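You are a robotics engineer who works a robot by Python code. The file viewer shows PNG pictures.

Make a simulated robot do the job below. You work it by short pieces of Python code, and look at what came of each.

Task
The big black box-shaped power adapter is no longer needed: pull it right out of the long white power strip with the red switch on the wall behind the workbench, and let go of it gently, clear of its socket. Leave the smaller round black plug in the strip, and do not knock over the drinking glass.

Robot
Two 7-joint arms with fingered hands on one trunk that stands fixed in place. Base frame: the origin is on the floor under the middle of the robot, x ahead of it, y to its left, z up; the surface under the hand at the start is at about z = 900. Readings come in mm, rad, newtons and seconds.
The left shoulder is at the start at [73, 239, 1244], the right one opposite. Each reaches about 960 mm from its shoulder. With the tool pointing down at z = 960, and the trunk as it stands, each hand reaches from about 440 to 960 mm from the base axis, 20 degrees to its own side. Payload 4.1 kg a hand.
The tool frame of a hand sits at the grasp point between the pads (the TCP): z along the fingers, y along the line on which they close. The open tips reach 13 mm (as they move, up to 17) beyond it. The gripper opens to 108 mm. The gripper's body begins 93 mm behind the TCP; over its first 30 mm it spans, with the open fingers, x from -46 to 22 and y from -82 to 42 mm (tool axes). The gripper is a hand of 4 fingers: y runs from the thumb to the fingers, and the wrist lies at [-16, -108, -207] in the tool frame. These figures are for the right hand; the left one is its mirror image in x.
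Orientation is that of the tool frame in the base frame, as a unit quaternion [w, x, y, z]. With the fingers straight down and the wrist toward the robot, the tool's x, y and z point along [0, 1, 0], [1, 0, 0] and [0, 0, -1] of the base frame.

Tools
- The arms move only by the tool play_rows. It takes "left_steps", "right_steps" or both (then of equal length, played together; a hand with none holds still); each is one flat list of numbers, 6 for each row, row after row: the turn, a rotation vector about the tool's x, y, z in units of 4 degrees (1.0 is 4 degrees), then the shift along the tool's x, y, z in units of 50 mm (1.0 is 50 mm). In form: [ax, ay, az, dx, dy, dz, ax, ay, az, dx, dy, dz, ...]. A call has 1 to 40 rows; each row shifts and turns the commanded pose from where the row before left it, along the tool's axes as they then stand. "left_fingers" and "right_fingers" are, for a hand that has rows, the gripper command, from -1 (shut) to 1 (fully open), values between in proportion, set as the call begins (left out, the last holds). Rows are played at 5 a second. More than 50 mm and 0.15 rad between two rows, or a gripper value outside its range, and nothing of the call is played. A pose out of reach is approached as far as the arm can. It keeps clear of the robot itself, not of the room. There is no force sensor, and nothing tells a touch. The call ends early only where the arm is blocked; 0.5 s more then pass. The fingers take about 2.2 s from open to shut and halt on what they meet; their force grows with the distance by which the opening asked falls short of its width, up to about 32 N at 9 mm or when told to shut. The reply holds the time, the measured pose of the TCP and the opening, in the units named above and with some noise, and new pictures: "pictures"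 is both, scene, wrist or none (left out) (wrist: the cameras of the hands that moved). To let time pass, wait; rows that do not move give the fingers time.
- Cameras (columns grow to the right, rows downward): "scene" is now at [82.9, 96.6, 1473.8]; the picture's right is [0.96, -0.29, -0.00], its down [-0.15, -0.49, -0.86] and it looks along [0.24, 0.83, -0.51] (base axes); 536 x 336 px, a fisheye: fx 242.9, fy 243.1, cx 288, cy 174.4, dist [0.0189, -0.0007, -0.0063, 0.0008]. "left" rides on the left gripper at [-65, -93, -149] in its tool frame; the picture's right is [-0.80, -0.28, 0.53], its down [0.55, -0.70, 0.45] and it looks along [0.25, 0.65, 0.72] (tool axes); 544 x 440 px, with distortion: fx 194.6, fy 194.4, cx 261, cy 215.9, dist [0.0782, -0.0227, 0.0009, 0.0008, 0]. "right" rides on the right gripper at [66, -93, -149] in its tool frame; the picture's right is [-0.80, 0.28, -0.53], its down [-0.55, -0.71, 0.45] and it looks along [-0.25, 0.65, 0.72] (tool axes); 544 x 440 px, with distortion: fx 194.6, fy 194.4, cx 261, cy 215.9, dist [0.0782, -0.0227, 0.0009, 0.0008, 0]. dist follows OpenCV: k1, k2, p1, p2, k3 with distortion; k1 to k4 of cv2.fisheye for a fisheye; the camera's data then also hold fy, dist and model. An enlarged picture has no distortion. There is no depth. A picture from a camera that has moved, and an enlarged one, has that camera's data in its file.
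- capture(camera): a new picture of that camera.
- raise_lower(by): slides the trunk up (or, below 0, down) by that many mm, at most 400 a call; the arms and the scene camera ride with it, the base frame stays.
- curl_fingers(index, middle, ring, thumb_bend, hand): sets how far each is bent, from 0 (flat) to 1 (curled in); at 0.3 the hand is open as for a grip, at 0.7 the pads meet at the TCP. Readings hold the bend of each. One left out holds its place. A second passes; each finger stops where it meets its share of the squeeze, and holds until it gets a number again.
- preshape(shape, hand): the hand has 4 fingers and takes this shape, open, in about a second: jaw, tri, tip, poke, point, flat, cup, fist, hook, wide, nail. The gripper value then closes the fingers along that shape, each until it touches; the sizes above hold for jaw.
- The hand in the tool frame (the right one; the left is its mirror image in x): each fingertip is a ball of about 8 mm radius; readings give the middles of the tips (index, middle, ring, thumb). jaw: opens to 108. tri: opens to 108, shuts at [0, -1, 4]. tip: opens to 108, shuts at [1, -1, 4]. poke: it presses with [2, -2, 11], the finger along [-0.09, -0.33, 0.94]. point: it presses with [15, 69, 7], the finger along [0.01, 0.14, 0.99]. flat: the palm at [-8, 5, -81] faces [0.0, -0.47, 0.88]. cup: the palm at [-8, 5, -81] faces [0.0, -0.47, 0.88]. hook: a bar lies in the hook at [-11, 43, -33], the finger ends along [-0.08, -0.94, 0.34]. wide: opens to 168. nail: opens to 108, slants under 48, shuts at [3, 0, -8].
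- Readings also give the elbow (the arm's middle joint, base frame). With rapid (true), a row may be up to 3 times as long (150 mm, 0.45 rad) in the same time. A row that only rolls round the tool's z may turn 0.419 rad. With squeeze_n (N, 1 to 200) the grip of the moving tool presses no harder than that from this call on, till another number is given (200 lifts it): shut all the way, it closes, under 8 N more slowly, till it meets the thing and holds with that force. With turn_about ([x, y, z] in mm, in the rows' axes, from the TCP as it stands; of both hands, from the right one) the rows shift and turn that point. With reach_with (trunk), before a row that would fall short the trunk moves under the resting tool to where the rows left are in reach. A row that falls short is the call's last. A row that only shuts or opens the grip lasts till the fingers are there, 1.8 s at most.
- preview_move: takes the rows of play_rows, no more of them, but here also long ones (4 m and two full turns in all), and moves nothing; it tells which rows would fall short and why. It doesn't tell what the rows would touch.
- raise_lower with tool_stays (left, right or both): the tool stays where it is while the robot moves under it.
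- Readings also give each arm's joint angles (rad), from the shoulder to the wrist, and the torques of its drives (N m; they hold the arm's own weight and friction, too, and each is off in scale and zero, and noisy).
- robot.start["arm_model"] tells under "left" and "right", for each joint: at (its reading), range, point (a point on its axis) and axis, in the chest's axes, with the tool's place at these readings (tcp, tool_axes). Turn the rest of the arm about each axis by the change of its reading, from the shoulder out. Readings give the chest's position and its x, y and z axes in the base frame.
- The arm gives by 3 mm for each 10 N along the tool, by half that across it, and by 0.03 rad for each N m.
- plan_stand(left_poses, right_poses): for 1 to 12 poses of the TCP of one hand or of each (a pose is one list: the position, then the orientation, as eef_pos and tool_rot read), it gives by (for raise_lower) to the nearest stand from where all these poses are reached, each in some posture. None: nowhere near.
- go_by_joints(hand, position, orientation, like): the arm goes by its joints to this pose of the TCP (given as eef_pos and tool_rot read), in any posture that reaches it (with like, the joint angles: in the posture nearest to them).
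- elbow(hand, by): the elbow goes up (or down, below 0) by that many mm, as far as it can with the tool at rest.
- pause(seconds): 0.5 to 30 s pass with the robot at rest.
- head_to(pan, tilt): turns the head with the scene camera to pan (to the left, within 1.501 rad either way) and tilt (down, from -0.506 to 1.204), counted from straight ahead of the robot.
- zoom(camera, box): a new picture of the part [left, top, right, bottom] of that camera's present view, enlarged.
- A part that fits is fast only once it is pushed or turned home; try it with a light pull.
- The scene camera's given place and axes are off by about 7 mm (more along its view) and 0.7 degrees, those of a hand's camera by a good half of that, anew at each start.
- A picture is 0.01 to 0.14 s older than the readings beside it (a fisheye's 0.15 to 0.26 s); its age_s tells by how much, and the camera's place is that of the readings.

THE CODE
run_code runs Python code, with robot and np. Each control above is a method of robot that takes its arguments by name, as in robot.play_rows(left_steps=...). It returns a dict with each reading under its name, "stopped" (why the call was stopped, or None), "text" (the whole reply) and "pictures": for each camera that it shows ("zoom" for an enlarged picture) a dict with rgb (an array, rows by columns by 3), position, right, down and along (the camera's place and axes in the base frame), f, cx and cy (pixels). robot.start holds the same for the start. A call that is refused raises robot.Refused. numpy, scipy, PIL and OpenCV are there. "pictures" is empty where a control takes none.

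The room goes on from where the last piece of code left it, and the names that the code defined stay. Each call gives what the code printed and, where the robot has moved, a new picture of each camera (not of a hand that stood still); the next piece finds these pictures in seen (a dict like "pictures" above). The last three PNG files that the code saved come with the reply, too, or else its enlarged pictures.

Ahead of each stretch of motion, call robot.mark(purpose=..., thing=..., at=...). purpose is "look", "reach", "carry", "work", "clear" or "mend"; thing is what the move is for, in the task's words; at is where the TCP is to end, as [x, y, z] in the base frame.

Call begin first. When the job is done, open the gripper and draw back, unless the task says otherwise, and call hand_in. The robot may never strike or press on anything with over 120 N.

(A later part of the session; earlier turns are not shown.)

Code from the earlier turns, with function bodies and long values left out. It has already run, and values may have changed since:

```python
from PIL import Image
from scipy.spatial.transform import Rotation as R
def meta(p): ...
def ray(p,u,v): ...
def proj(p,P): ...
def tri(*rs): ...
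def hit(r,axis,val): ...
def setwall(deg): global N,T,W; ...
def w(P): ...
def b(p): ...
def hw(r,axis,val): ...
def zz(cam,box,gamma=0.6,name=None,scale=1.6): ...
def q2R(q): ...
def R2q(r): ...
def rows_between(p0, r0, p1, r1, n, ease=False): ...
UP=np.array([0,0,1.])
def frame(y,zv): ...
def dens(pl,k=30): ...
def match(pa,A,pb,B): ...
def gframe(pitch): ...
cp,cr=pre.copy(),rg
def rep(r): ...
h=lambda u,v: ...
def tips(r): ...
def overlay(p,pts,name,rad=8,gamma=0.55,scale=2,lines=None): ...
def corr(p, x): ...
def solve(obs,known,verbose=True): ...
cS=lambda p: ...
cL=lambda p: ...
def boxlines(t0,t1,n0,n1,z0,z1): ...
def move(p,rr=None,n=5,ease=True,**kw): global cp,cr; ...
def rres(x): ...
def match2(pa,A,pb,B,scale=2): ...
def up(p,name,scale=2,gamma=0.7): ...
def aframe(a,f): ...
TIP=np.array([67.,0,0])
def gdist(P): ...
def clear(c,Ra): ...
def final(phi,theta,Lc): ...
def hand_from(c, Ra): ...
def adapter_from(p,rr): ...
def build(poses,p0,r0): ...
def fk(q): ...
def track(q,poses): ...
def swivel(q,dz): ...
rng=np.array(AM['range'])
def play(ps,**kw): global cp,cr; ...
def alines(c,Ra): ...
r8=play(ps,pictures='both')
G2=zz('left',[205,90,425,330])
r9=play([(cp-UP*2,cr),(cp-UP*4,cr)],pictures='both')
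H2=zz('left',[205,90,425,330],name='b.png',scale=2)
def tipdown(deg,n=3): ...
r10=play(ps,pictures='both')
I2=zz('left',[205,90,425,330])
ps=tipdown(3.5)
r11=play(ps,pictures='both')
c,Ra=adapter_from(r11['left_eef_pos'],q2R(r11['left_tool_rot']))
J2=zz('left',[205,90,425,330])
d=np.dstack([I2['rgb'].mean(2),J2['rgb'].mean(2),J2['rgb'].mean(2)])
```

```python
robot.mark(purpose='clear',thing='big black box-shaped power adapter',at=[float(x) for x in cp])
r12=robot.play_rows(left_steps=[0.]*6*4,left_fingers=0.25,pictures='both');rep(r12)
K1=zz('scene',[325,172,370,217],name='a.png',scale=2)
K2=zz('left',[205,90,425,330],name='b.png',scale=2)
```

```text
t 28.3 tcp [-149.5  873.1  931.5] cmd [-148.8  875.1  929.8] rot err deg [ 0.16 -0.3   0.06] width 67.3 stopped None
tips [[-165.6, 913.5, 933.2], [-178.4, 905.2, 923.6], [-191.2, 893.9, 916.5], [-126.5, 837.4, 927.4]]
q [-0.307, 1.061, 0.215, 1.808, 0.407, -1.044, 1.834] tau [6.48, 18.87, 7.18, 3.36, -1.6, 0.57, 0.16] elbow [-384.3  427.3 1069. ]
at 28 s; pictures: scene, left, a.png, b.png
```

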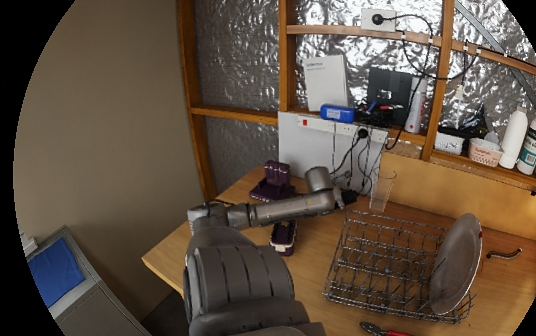

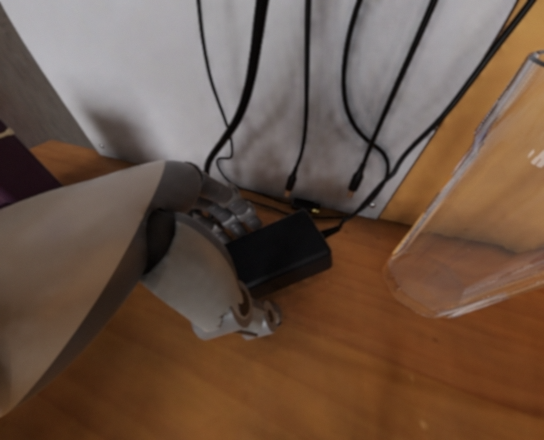

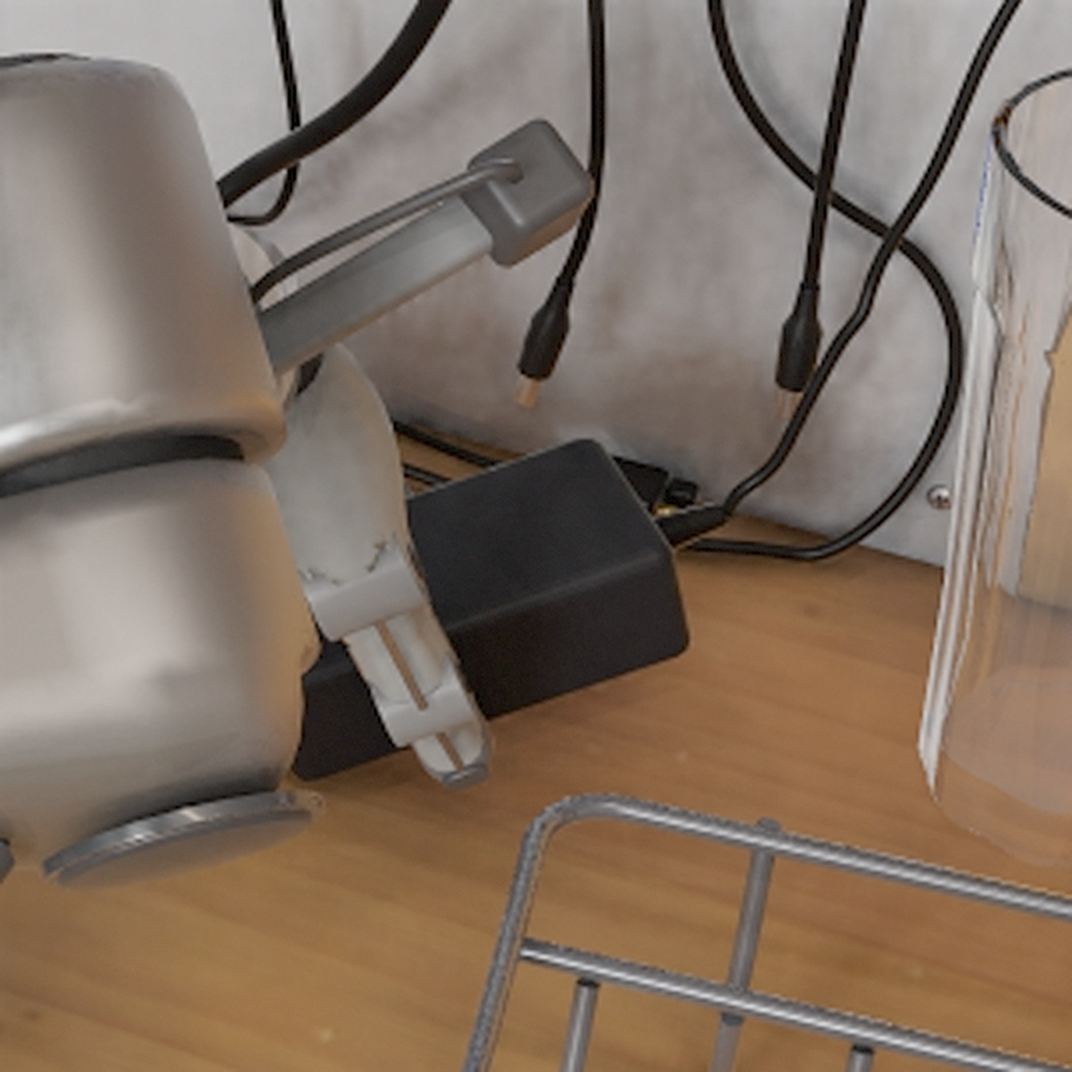

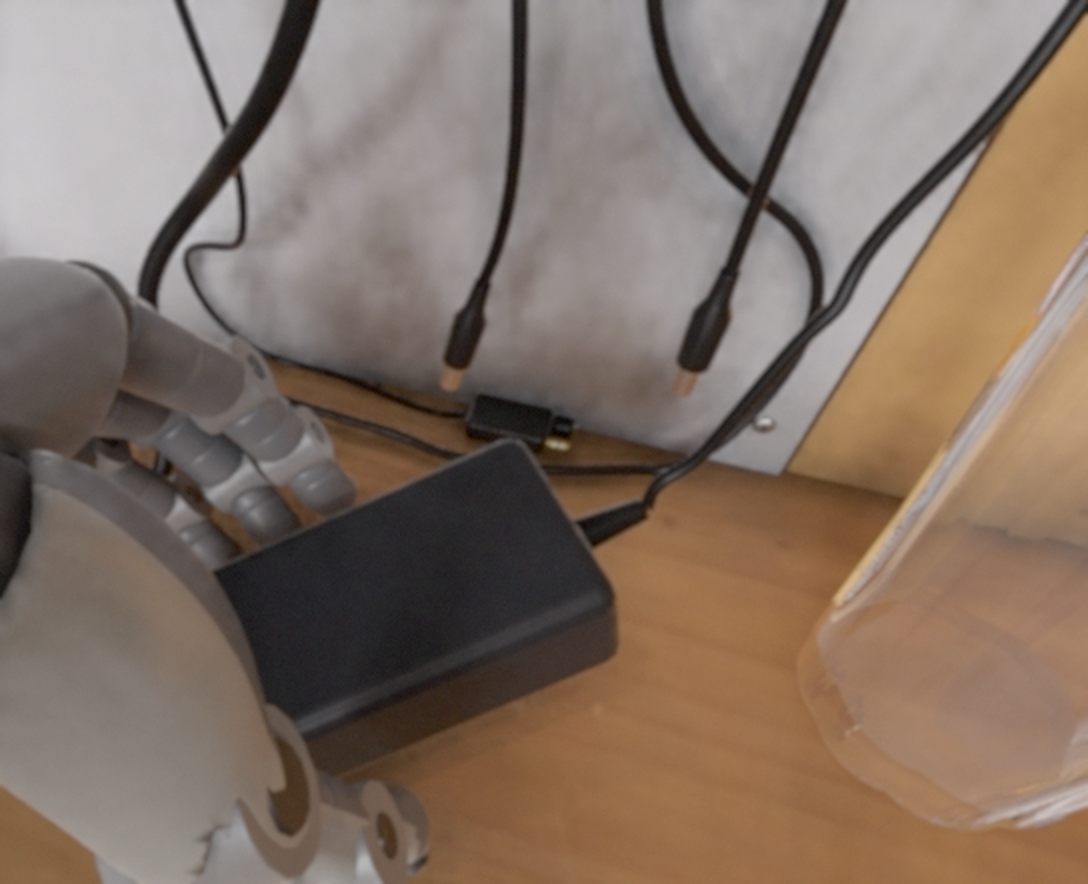

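```python
hs=[]
for x in(-10,10,30): hs+=[(x,62,4,10),(x,66,-17,12),(x,62,-45,13),(x,35,-80,14)]
hs+=[(6,-61,2,11),(5,-62,-22,13),(5,-58,-55,18),(5,-45,-95,28),(12,0,-105,38),(12,-50,-135,42),(14,-80,-170,45),(16,-108,-207,58),(-65,-93,-149,32)]
hs=np.array(hs,float)
zt=cr.apply([0,0,1])
P0=cp.copy();P1=cp-zt*70+UP*10;P2=b([-200,800,1070]);P3=b([-235,735,1130])
ps=[];n=12
for i in range(1,n+1):
    s=i/n;s=0.3*s+0.7*(3*s*s-2*s**3)
    ps.append(((1-s)**3*P0+3*s*(1-s)**2*P1+3*s*s*(1-s)*P2+s**3*P3,cr))
tt=track(r12['left_joint angles'],ps)
ok=True
for (p,rr),(q,e) in zip(ps,tt):
    cl=clear(*adapter_from(p,rr));hv=[v for k,v in cl.items() if k[0]=='h'];print(w(p),hv,w(e),np.minimum(q-rng[:,0],rng[:,1]-q).min().round(2))
    ok&=min(hv)>10 and e[2]>1030
pv=robot.preview_move(left_steps=build(ps,cp,cr));print(pv['text'],ok)
if ok and 'every row is in reach' in pv['text']:
    robot.mark(purpose='clear',thing='big black box-shaped power adapter',at=[float(x) for x in P3])
    r13=play(ps,left_fingers=1,pictures='both')
    M1=zz('scene',[300,105,420,230],name='a.png',scale=2)
```

```text
[-152.4  872.4  937.9] [18, 80, 31, 31, 101] [-385.4  432.1 1071.9] 0.71
[-158.   867.5  950.9] [18, 84, 34, 31, 108] [-392.9  428.8 1080. ] 0.67
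[-165.1  860.   968.1] [17, 93, 44, 32, 117] [-402.4  423.8 1090.4] 0.63
[-173.1  849.7  988.2] [24, 105, 56, 37, 128] [-413.2  416.8 1101.9] 0.58
[-181.6  836.6 1010.3] [36, 119, 71, 52, 141] [-424.4  407.6 1113.6] 0.52
[-190.5  821.2 1033.2] [55, 134, 89, 74, 157] [-435.3  396.7 1124.3] 0.46
[-199.5  804.3 1055.8] [79, 152, 108, 97, 172] [-445.2  384.4 1133.2] 0.4
[-208.4  786.7 1076.9] [105, 170, 128, 120, 186] [-453.9  371.5 1140. ] 0.34
[-217.   769.6 1095.7] [130, 187, 147, 141, 201] [-461.1  359.  1145.1] 0.29
[-224.7  754.5 1111.3] [148, 204, 165, 158, 217] [-466.7  347.9 1148.5] 0.25
[-231.   742.5 1123. ] [162, 217, 179, 172, 230] [-470.7  339.  1150.7] 0.22
[-235.  735. 1130.] [171, 225, 187, 180, 238] [-473.1  333.3 1151.9] 0.2
every row is in reach
left fingertips at the last pose, as now bent (base frame): [[343.0, 737.0, 1132.0], [328.0, 739.0, 1122.0], [311.0, 742.0, 1116.0], [320.0, 655.0, 1126.0]] True
t 31.1 tcp [-235.3  734.  1131. ] cmd [-235.  735. 1130.] rot err deg [ 0.16 -0.3   0.06] width 104.6 stopped None
tips [[-261.5, 787.3, 1131.1], [-274.3, 781.1, 1121.9], [-289.4, 772.2, 1115.3], [-204.0, 681.2, 1126.1]]
q [-0.806, 1.054, 1.005, 2.327, 0.841, -1.377, 1.714] tau [-1.41, 13.43, 6.23, 0.22, -1.52, 0.77, 0.15] elbow [-471.1  330.2 1154.7]
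centre [-224.1  741.7 1129.7] tip [-172.5  777.7 1152.6] pins [1091.1 1085.3 1085.3] {'h_plugcord': 172, 'h_usb': 226, 'h_usb2': 188, 'h_rack': 181, 'h_glass': 239, 'a_plugcord': 154, 'a_usb': 192, 'a_usb2': 171, 'a_rack': 177, 'a_glass': 189, 'lead': 239}
at 31 s; pictures: scene, left, a.png
```

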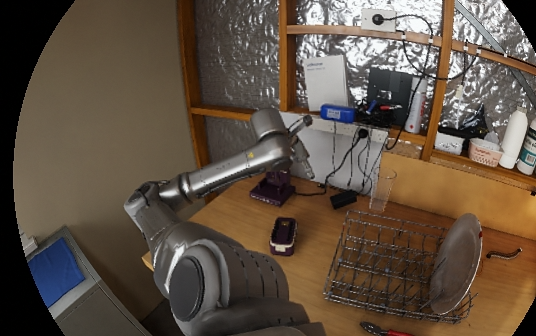

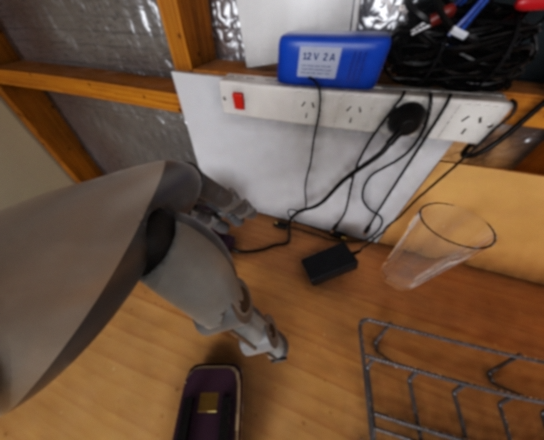

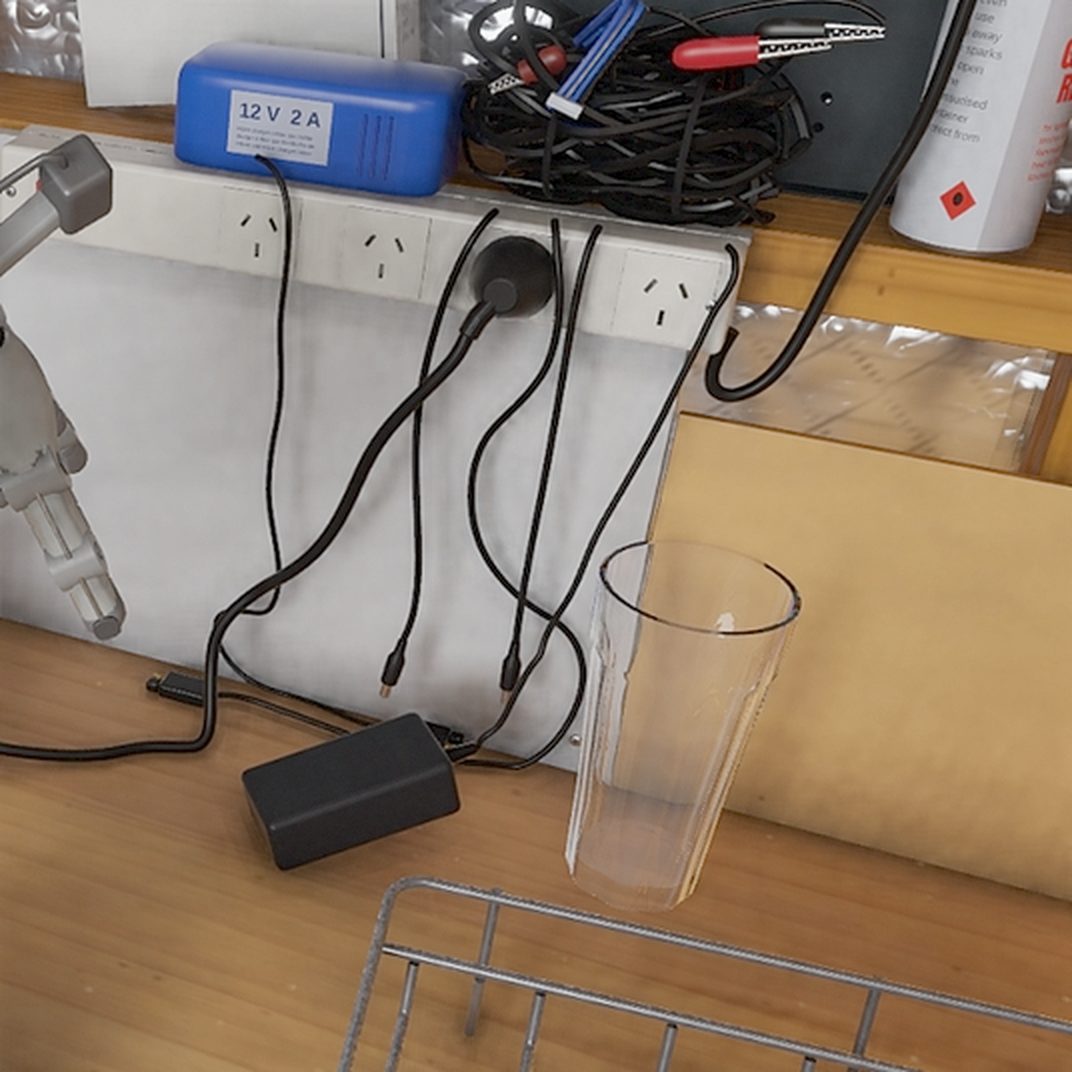

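```python
N1=zz('scene',[325,172,370,217],name='a.png',scale=2)
N2=zz('left',[200,60,520,320],name='b.png',scale=2)
d=np.dstack([K1['rgb'].mean(2),N1['rgb'].mean(2),N1['rgb'].mean(2)]);Image.fromarray((255*(d/255)**0.6).astype(np.uint8)).resize((1072,1072)).save('c.png')
```

```text
at 31 s; pictures: a.png, b.png, c.png
```

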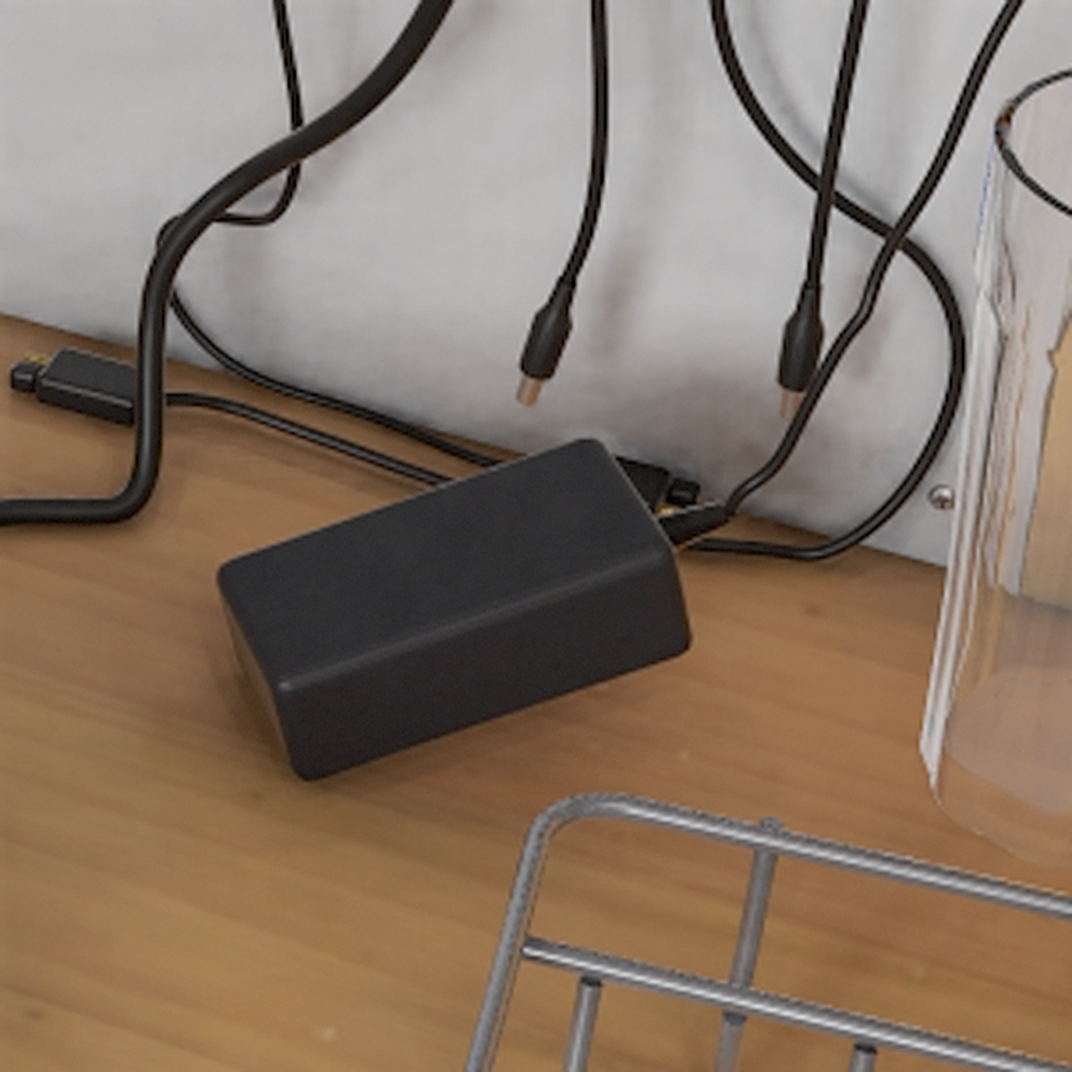

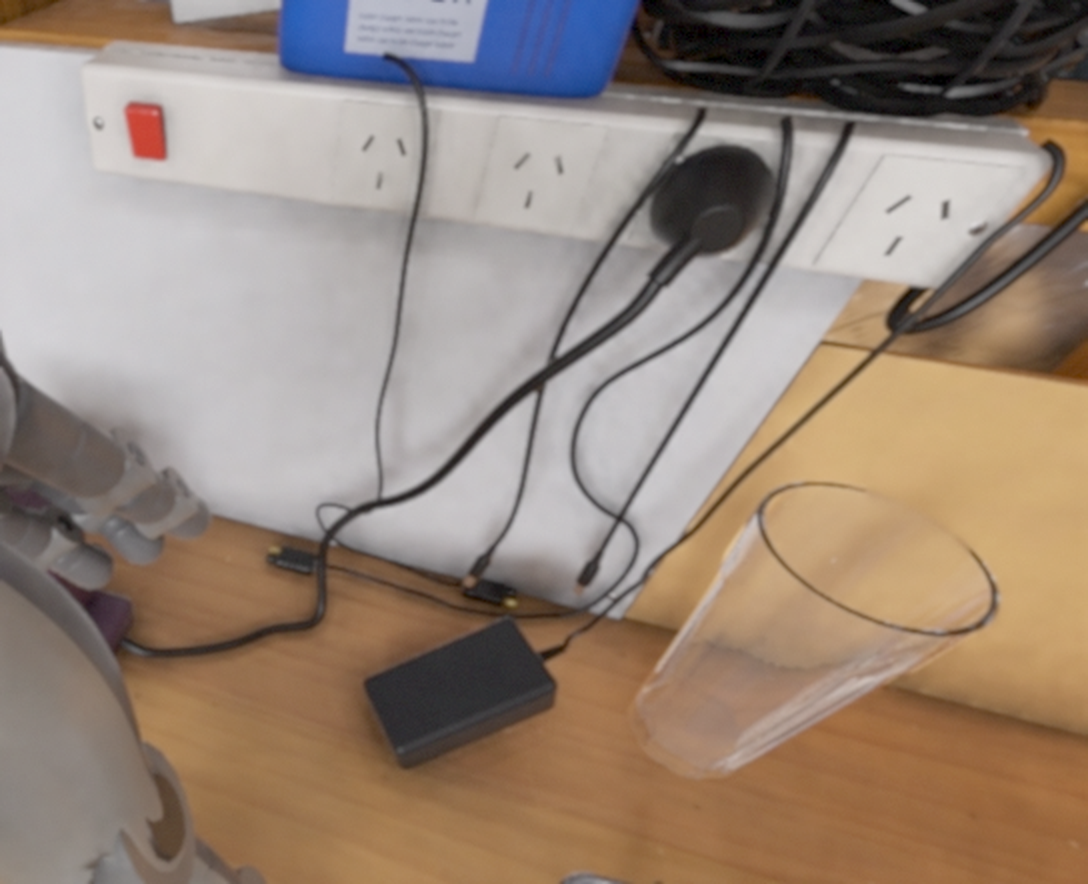

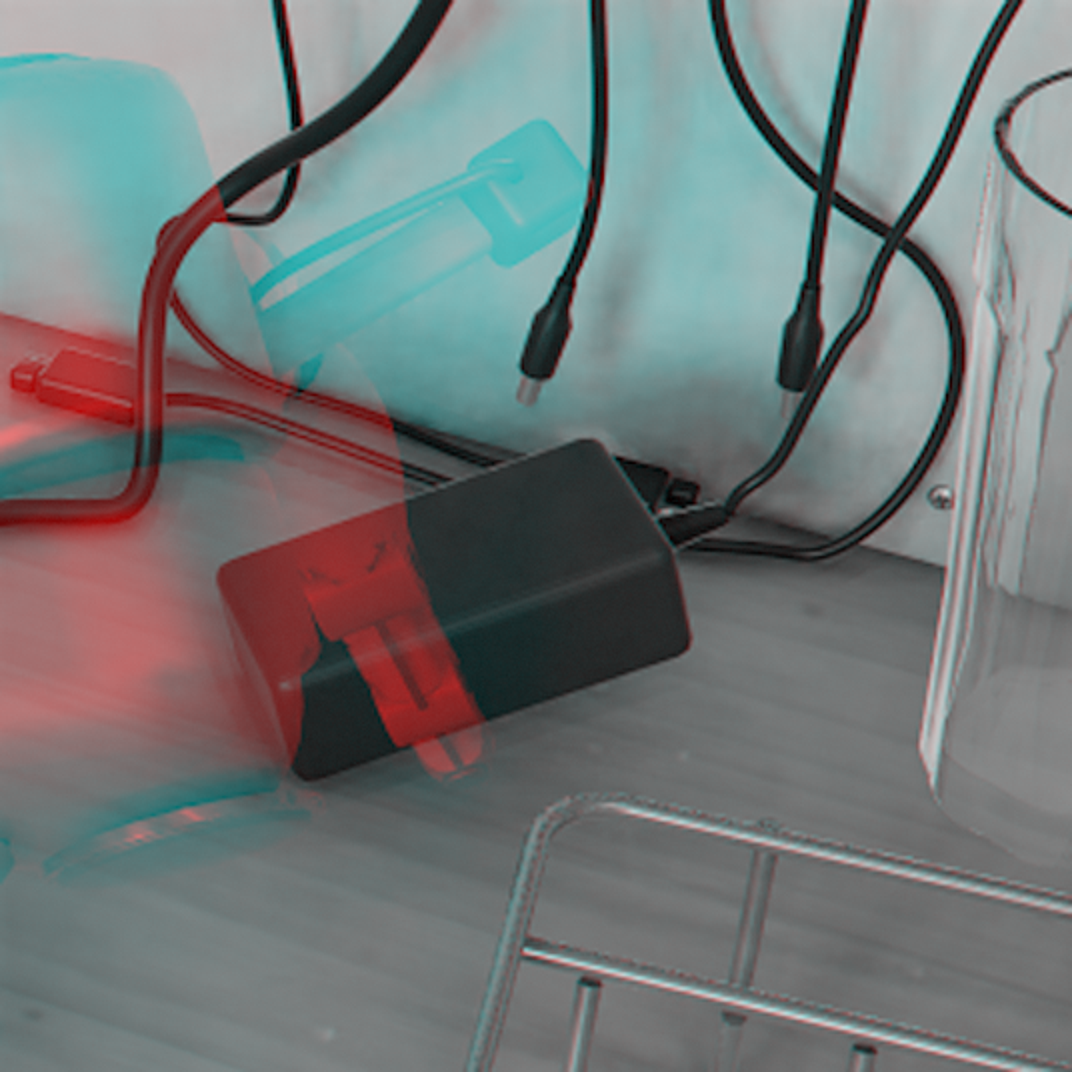

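Request:
hand_in()

```text
Handed in.
```

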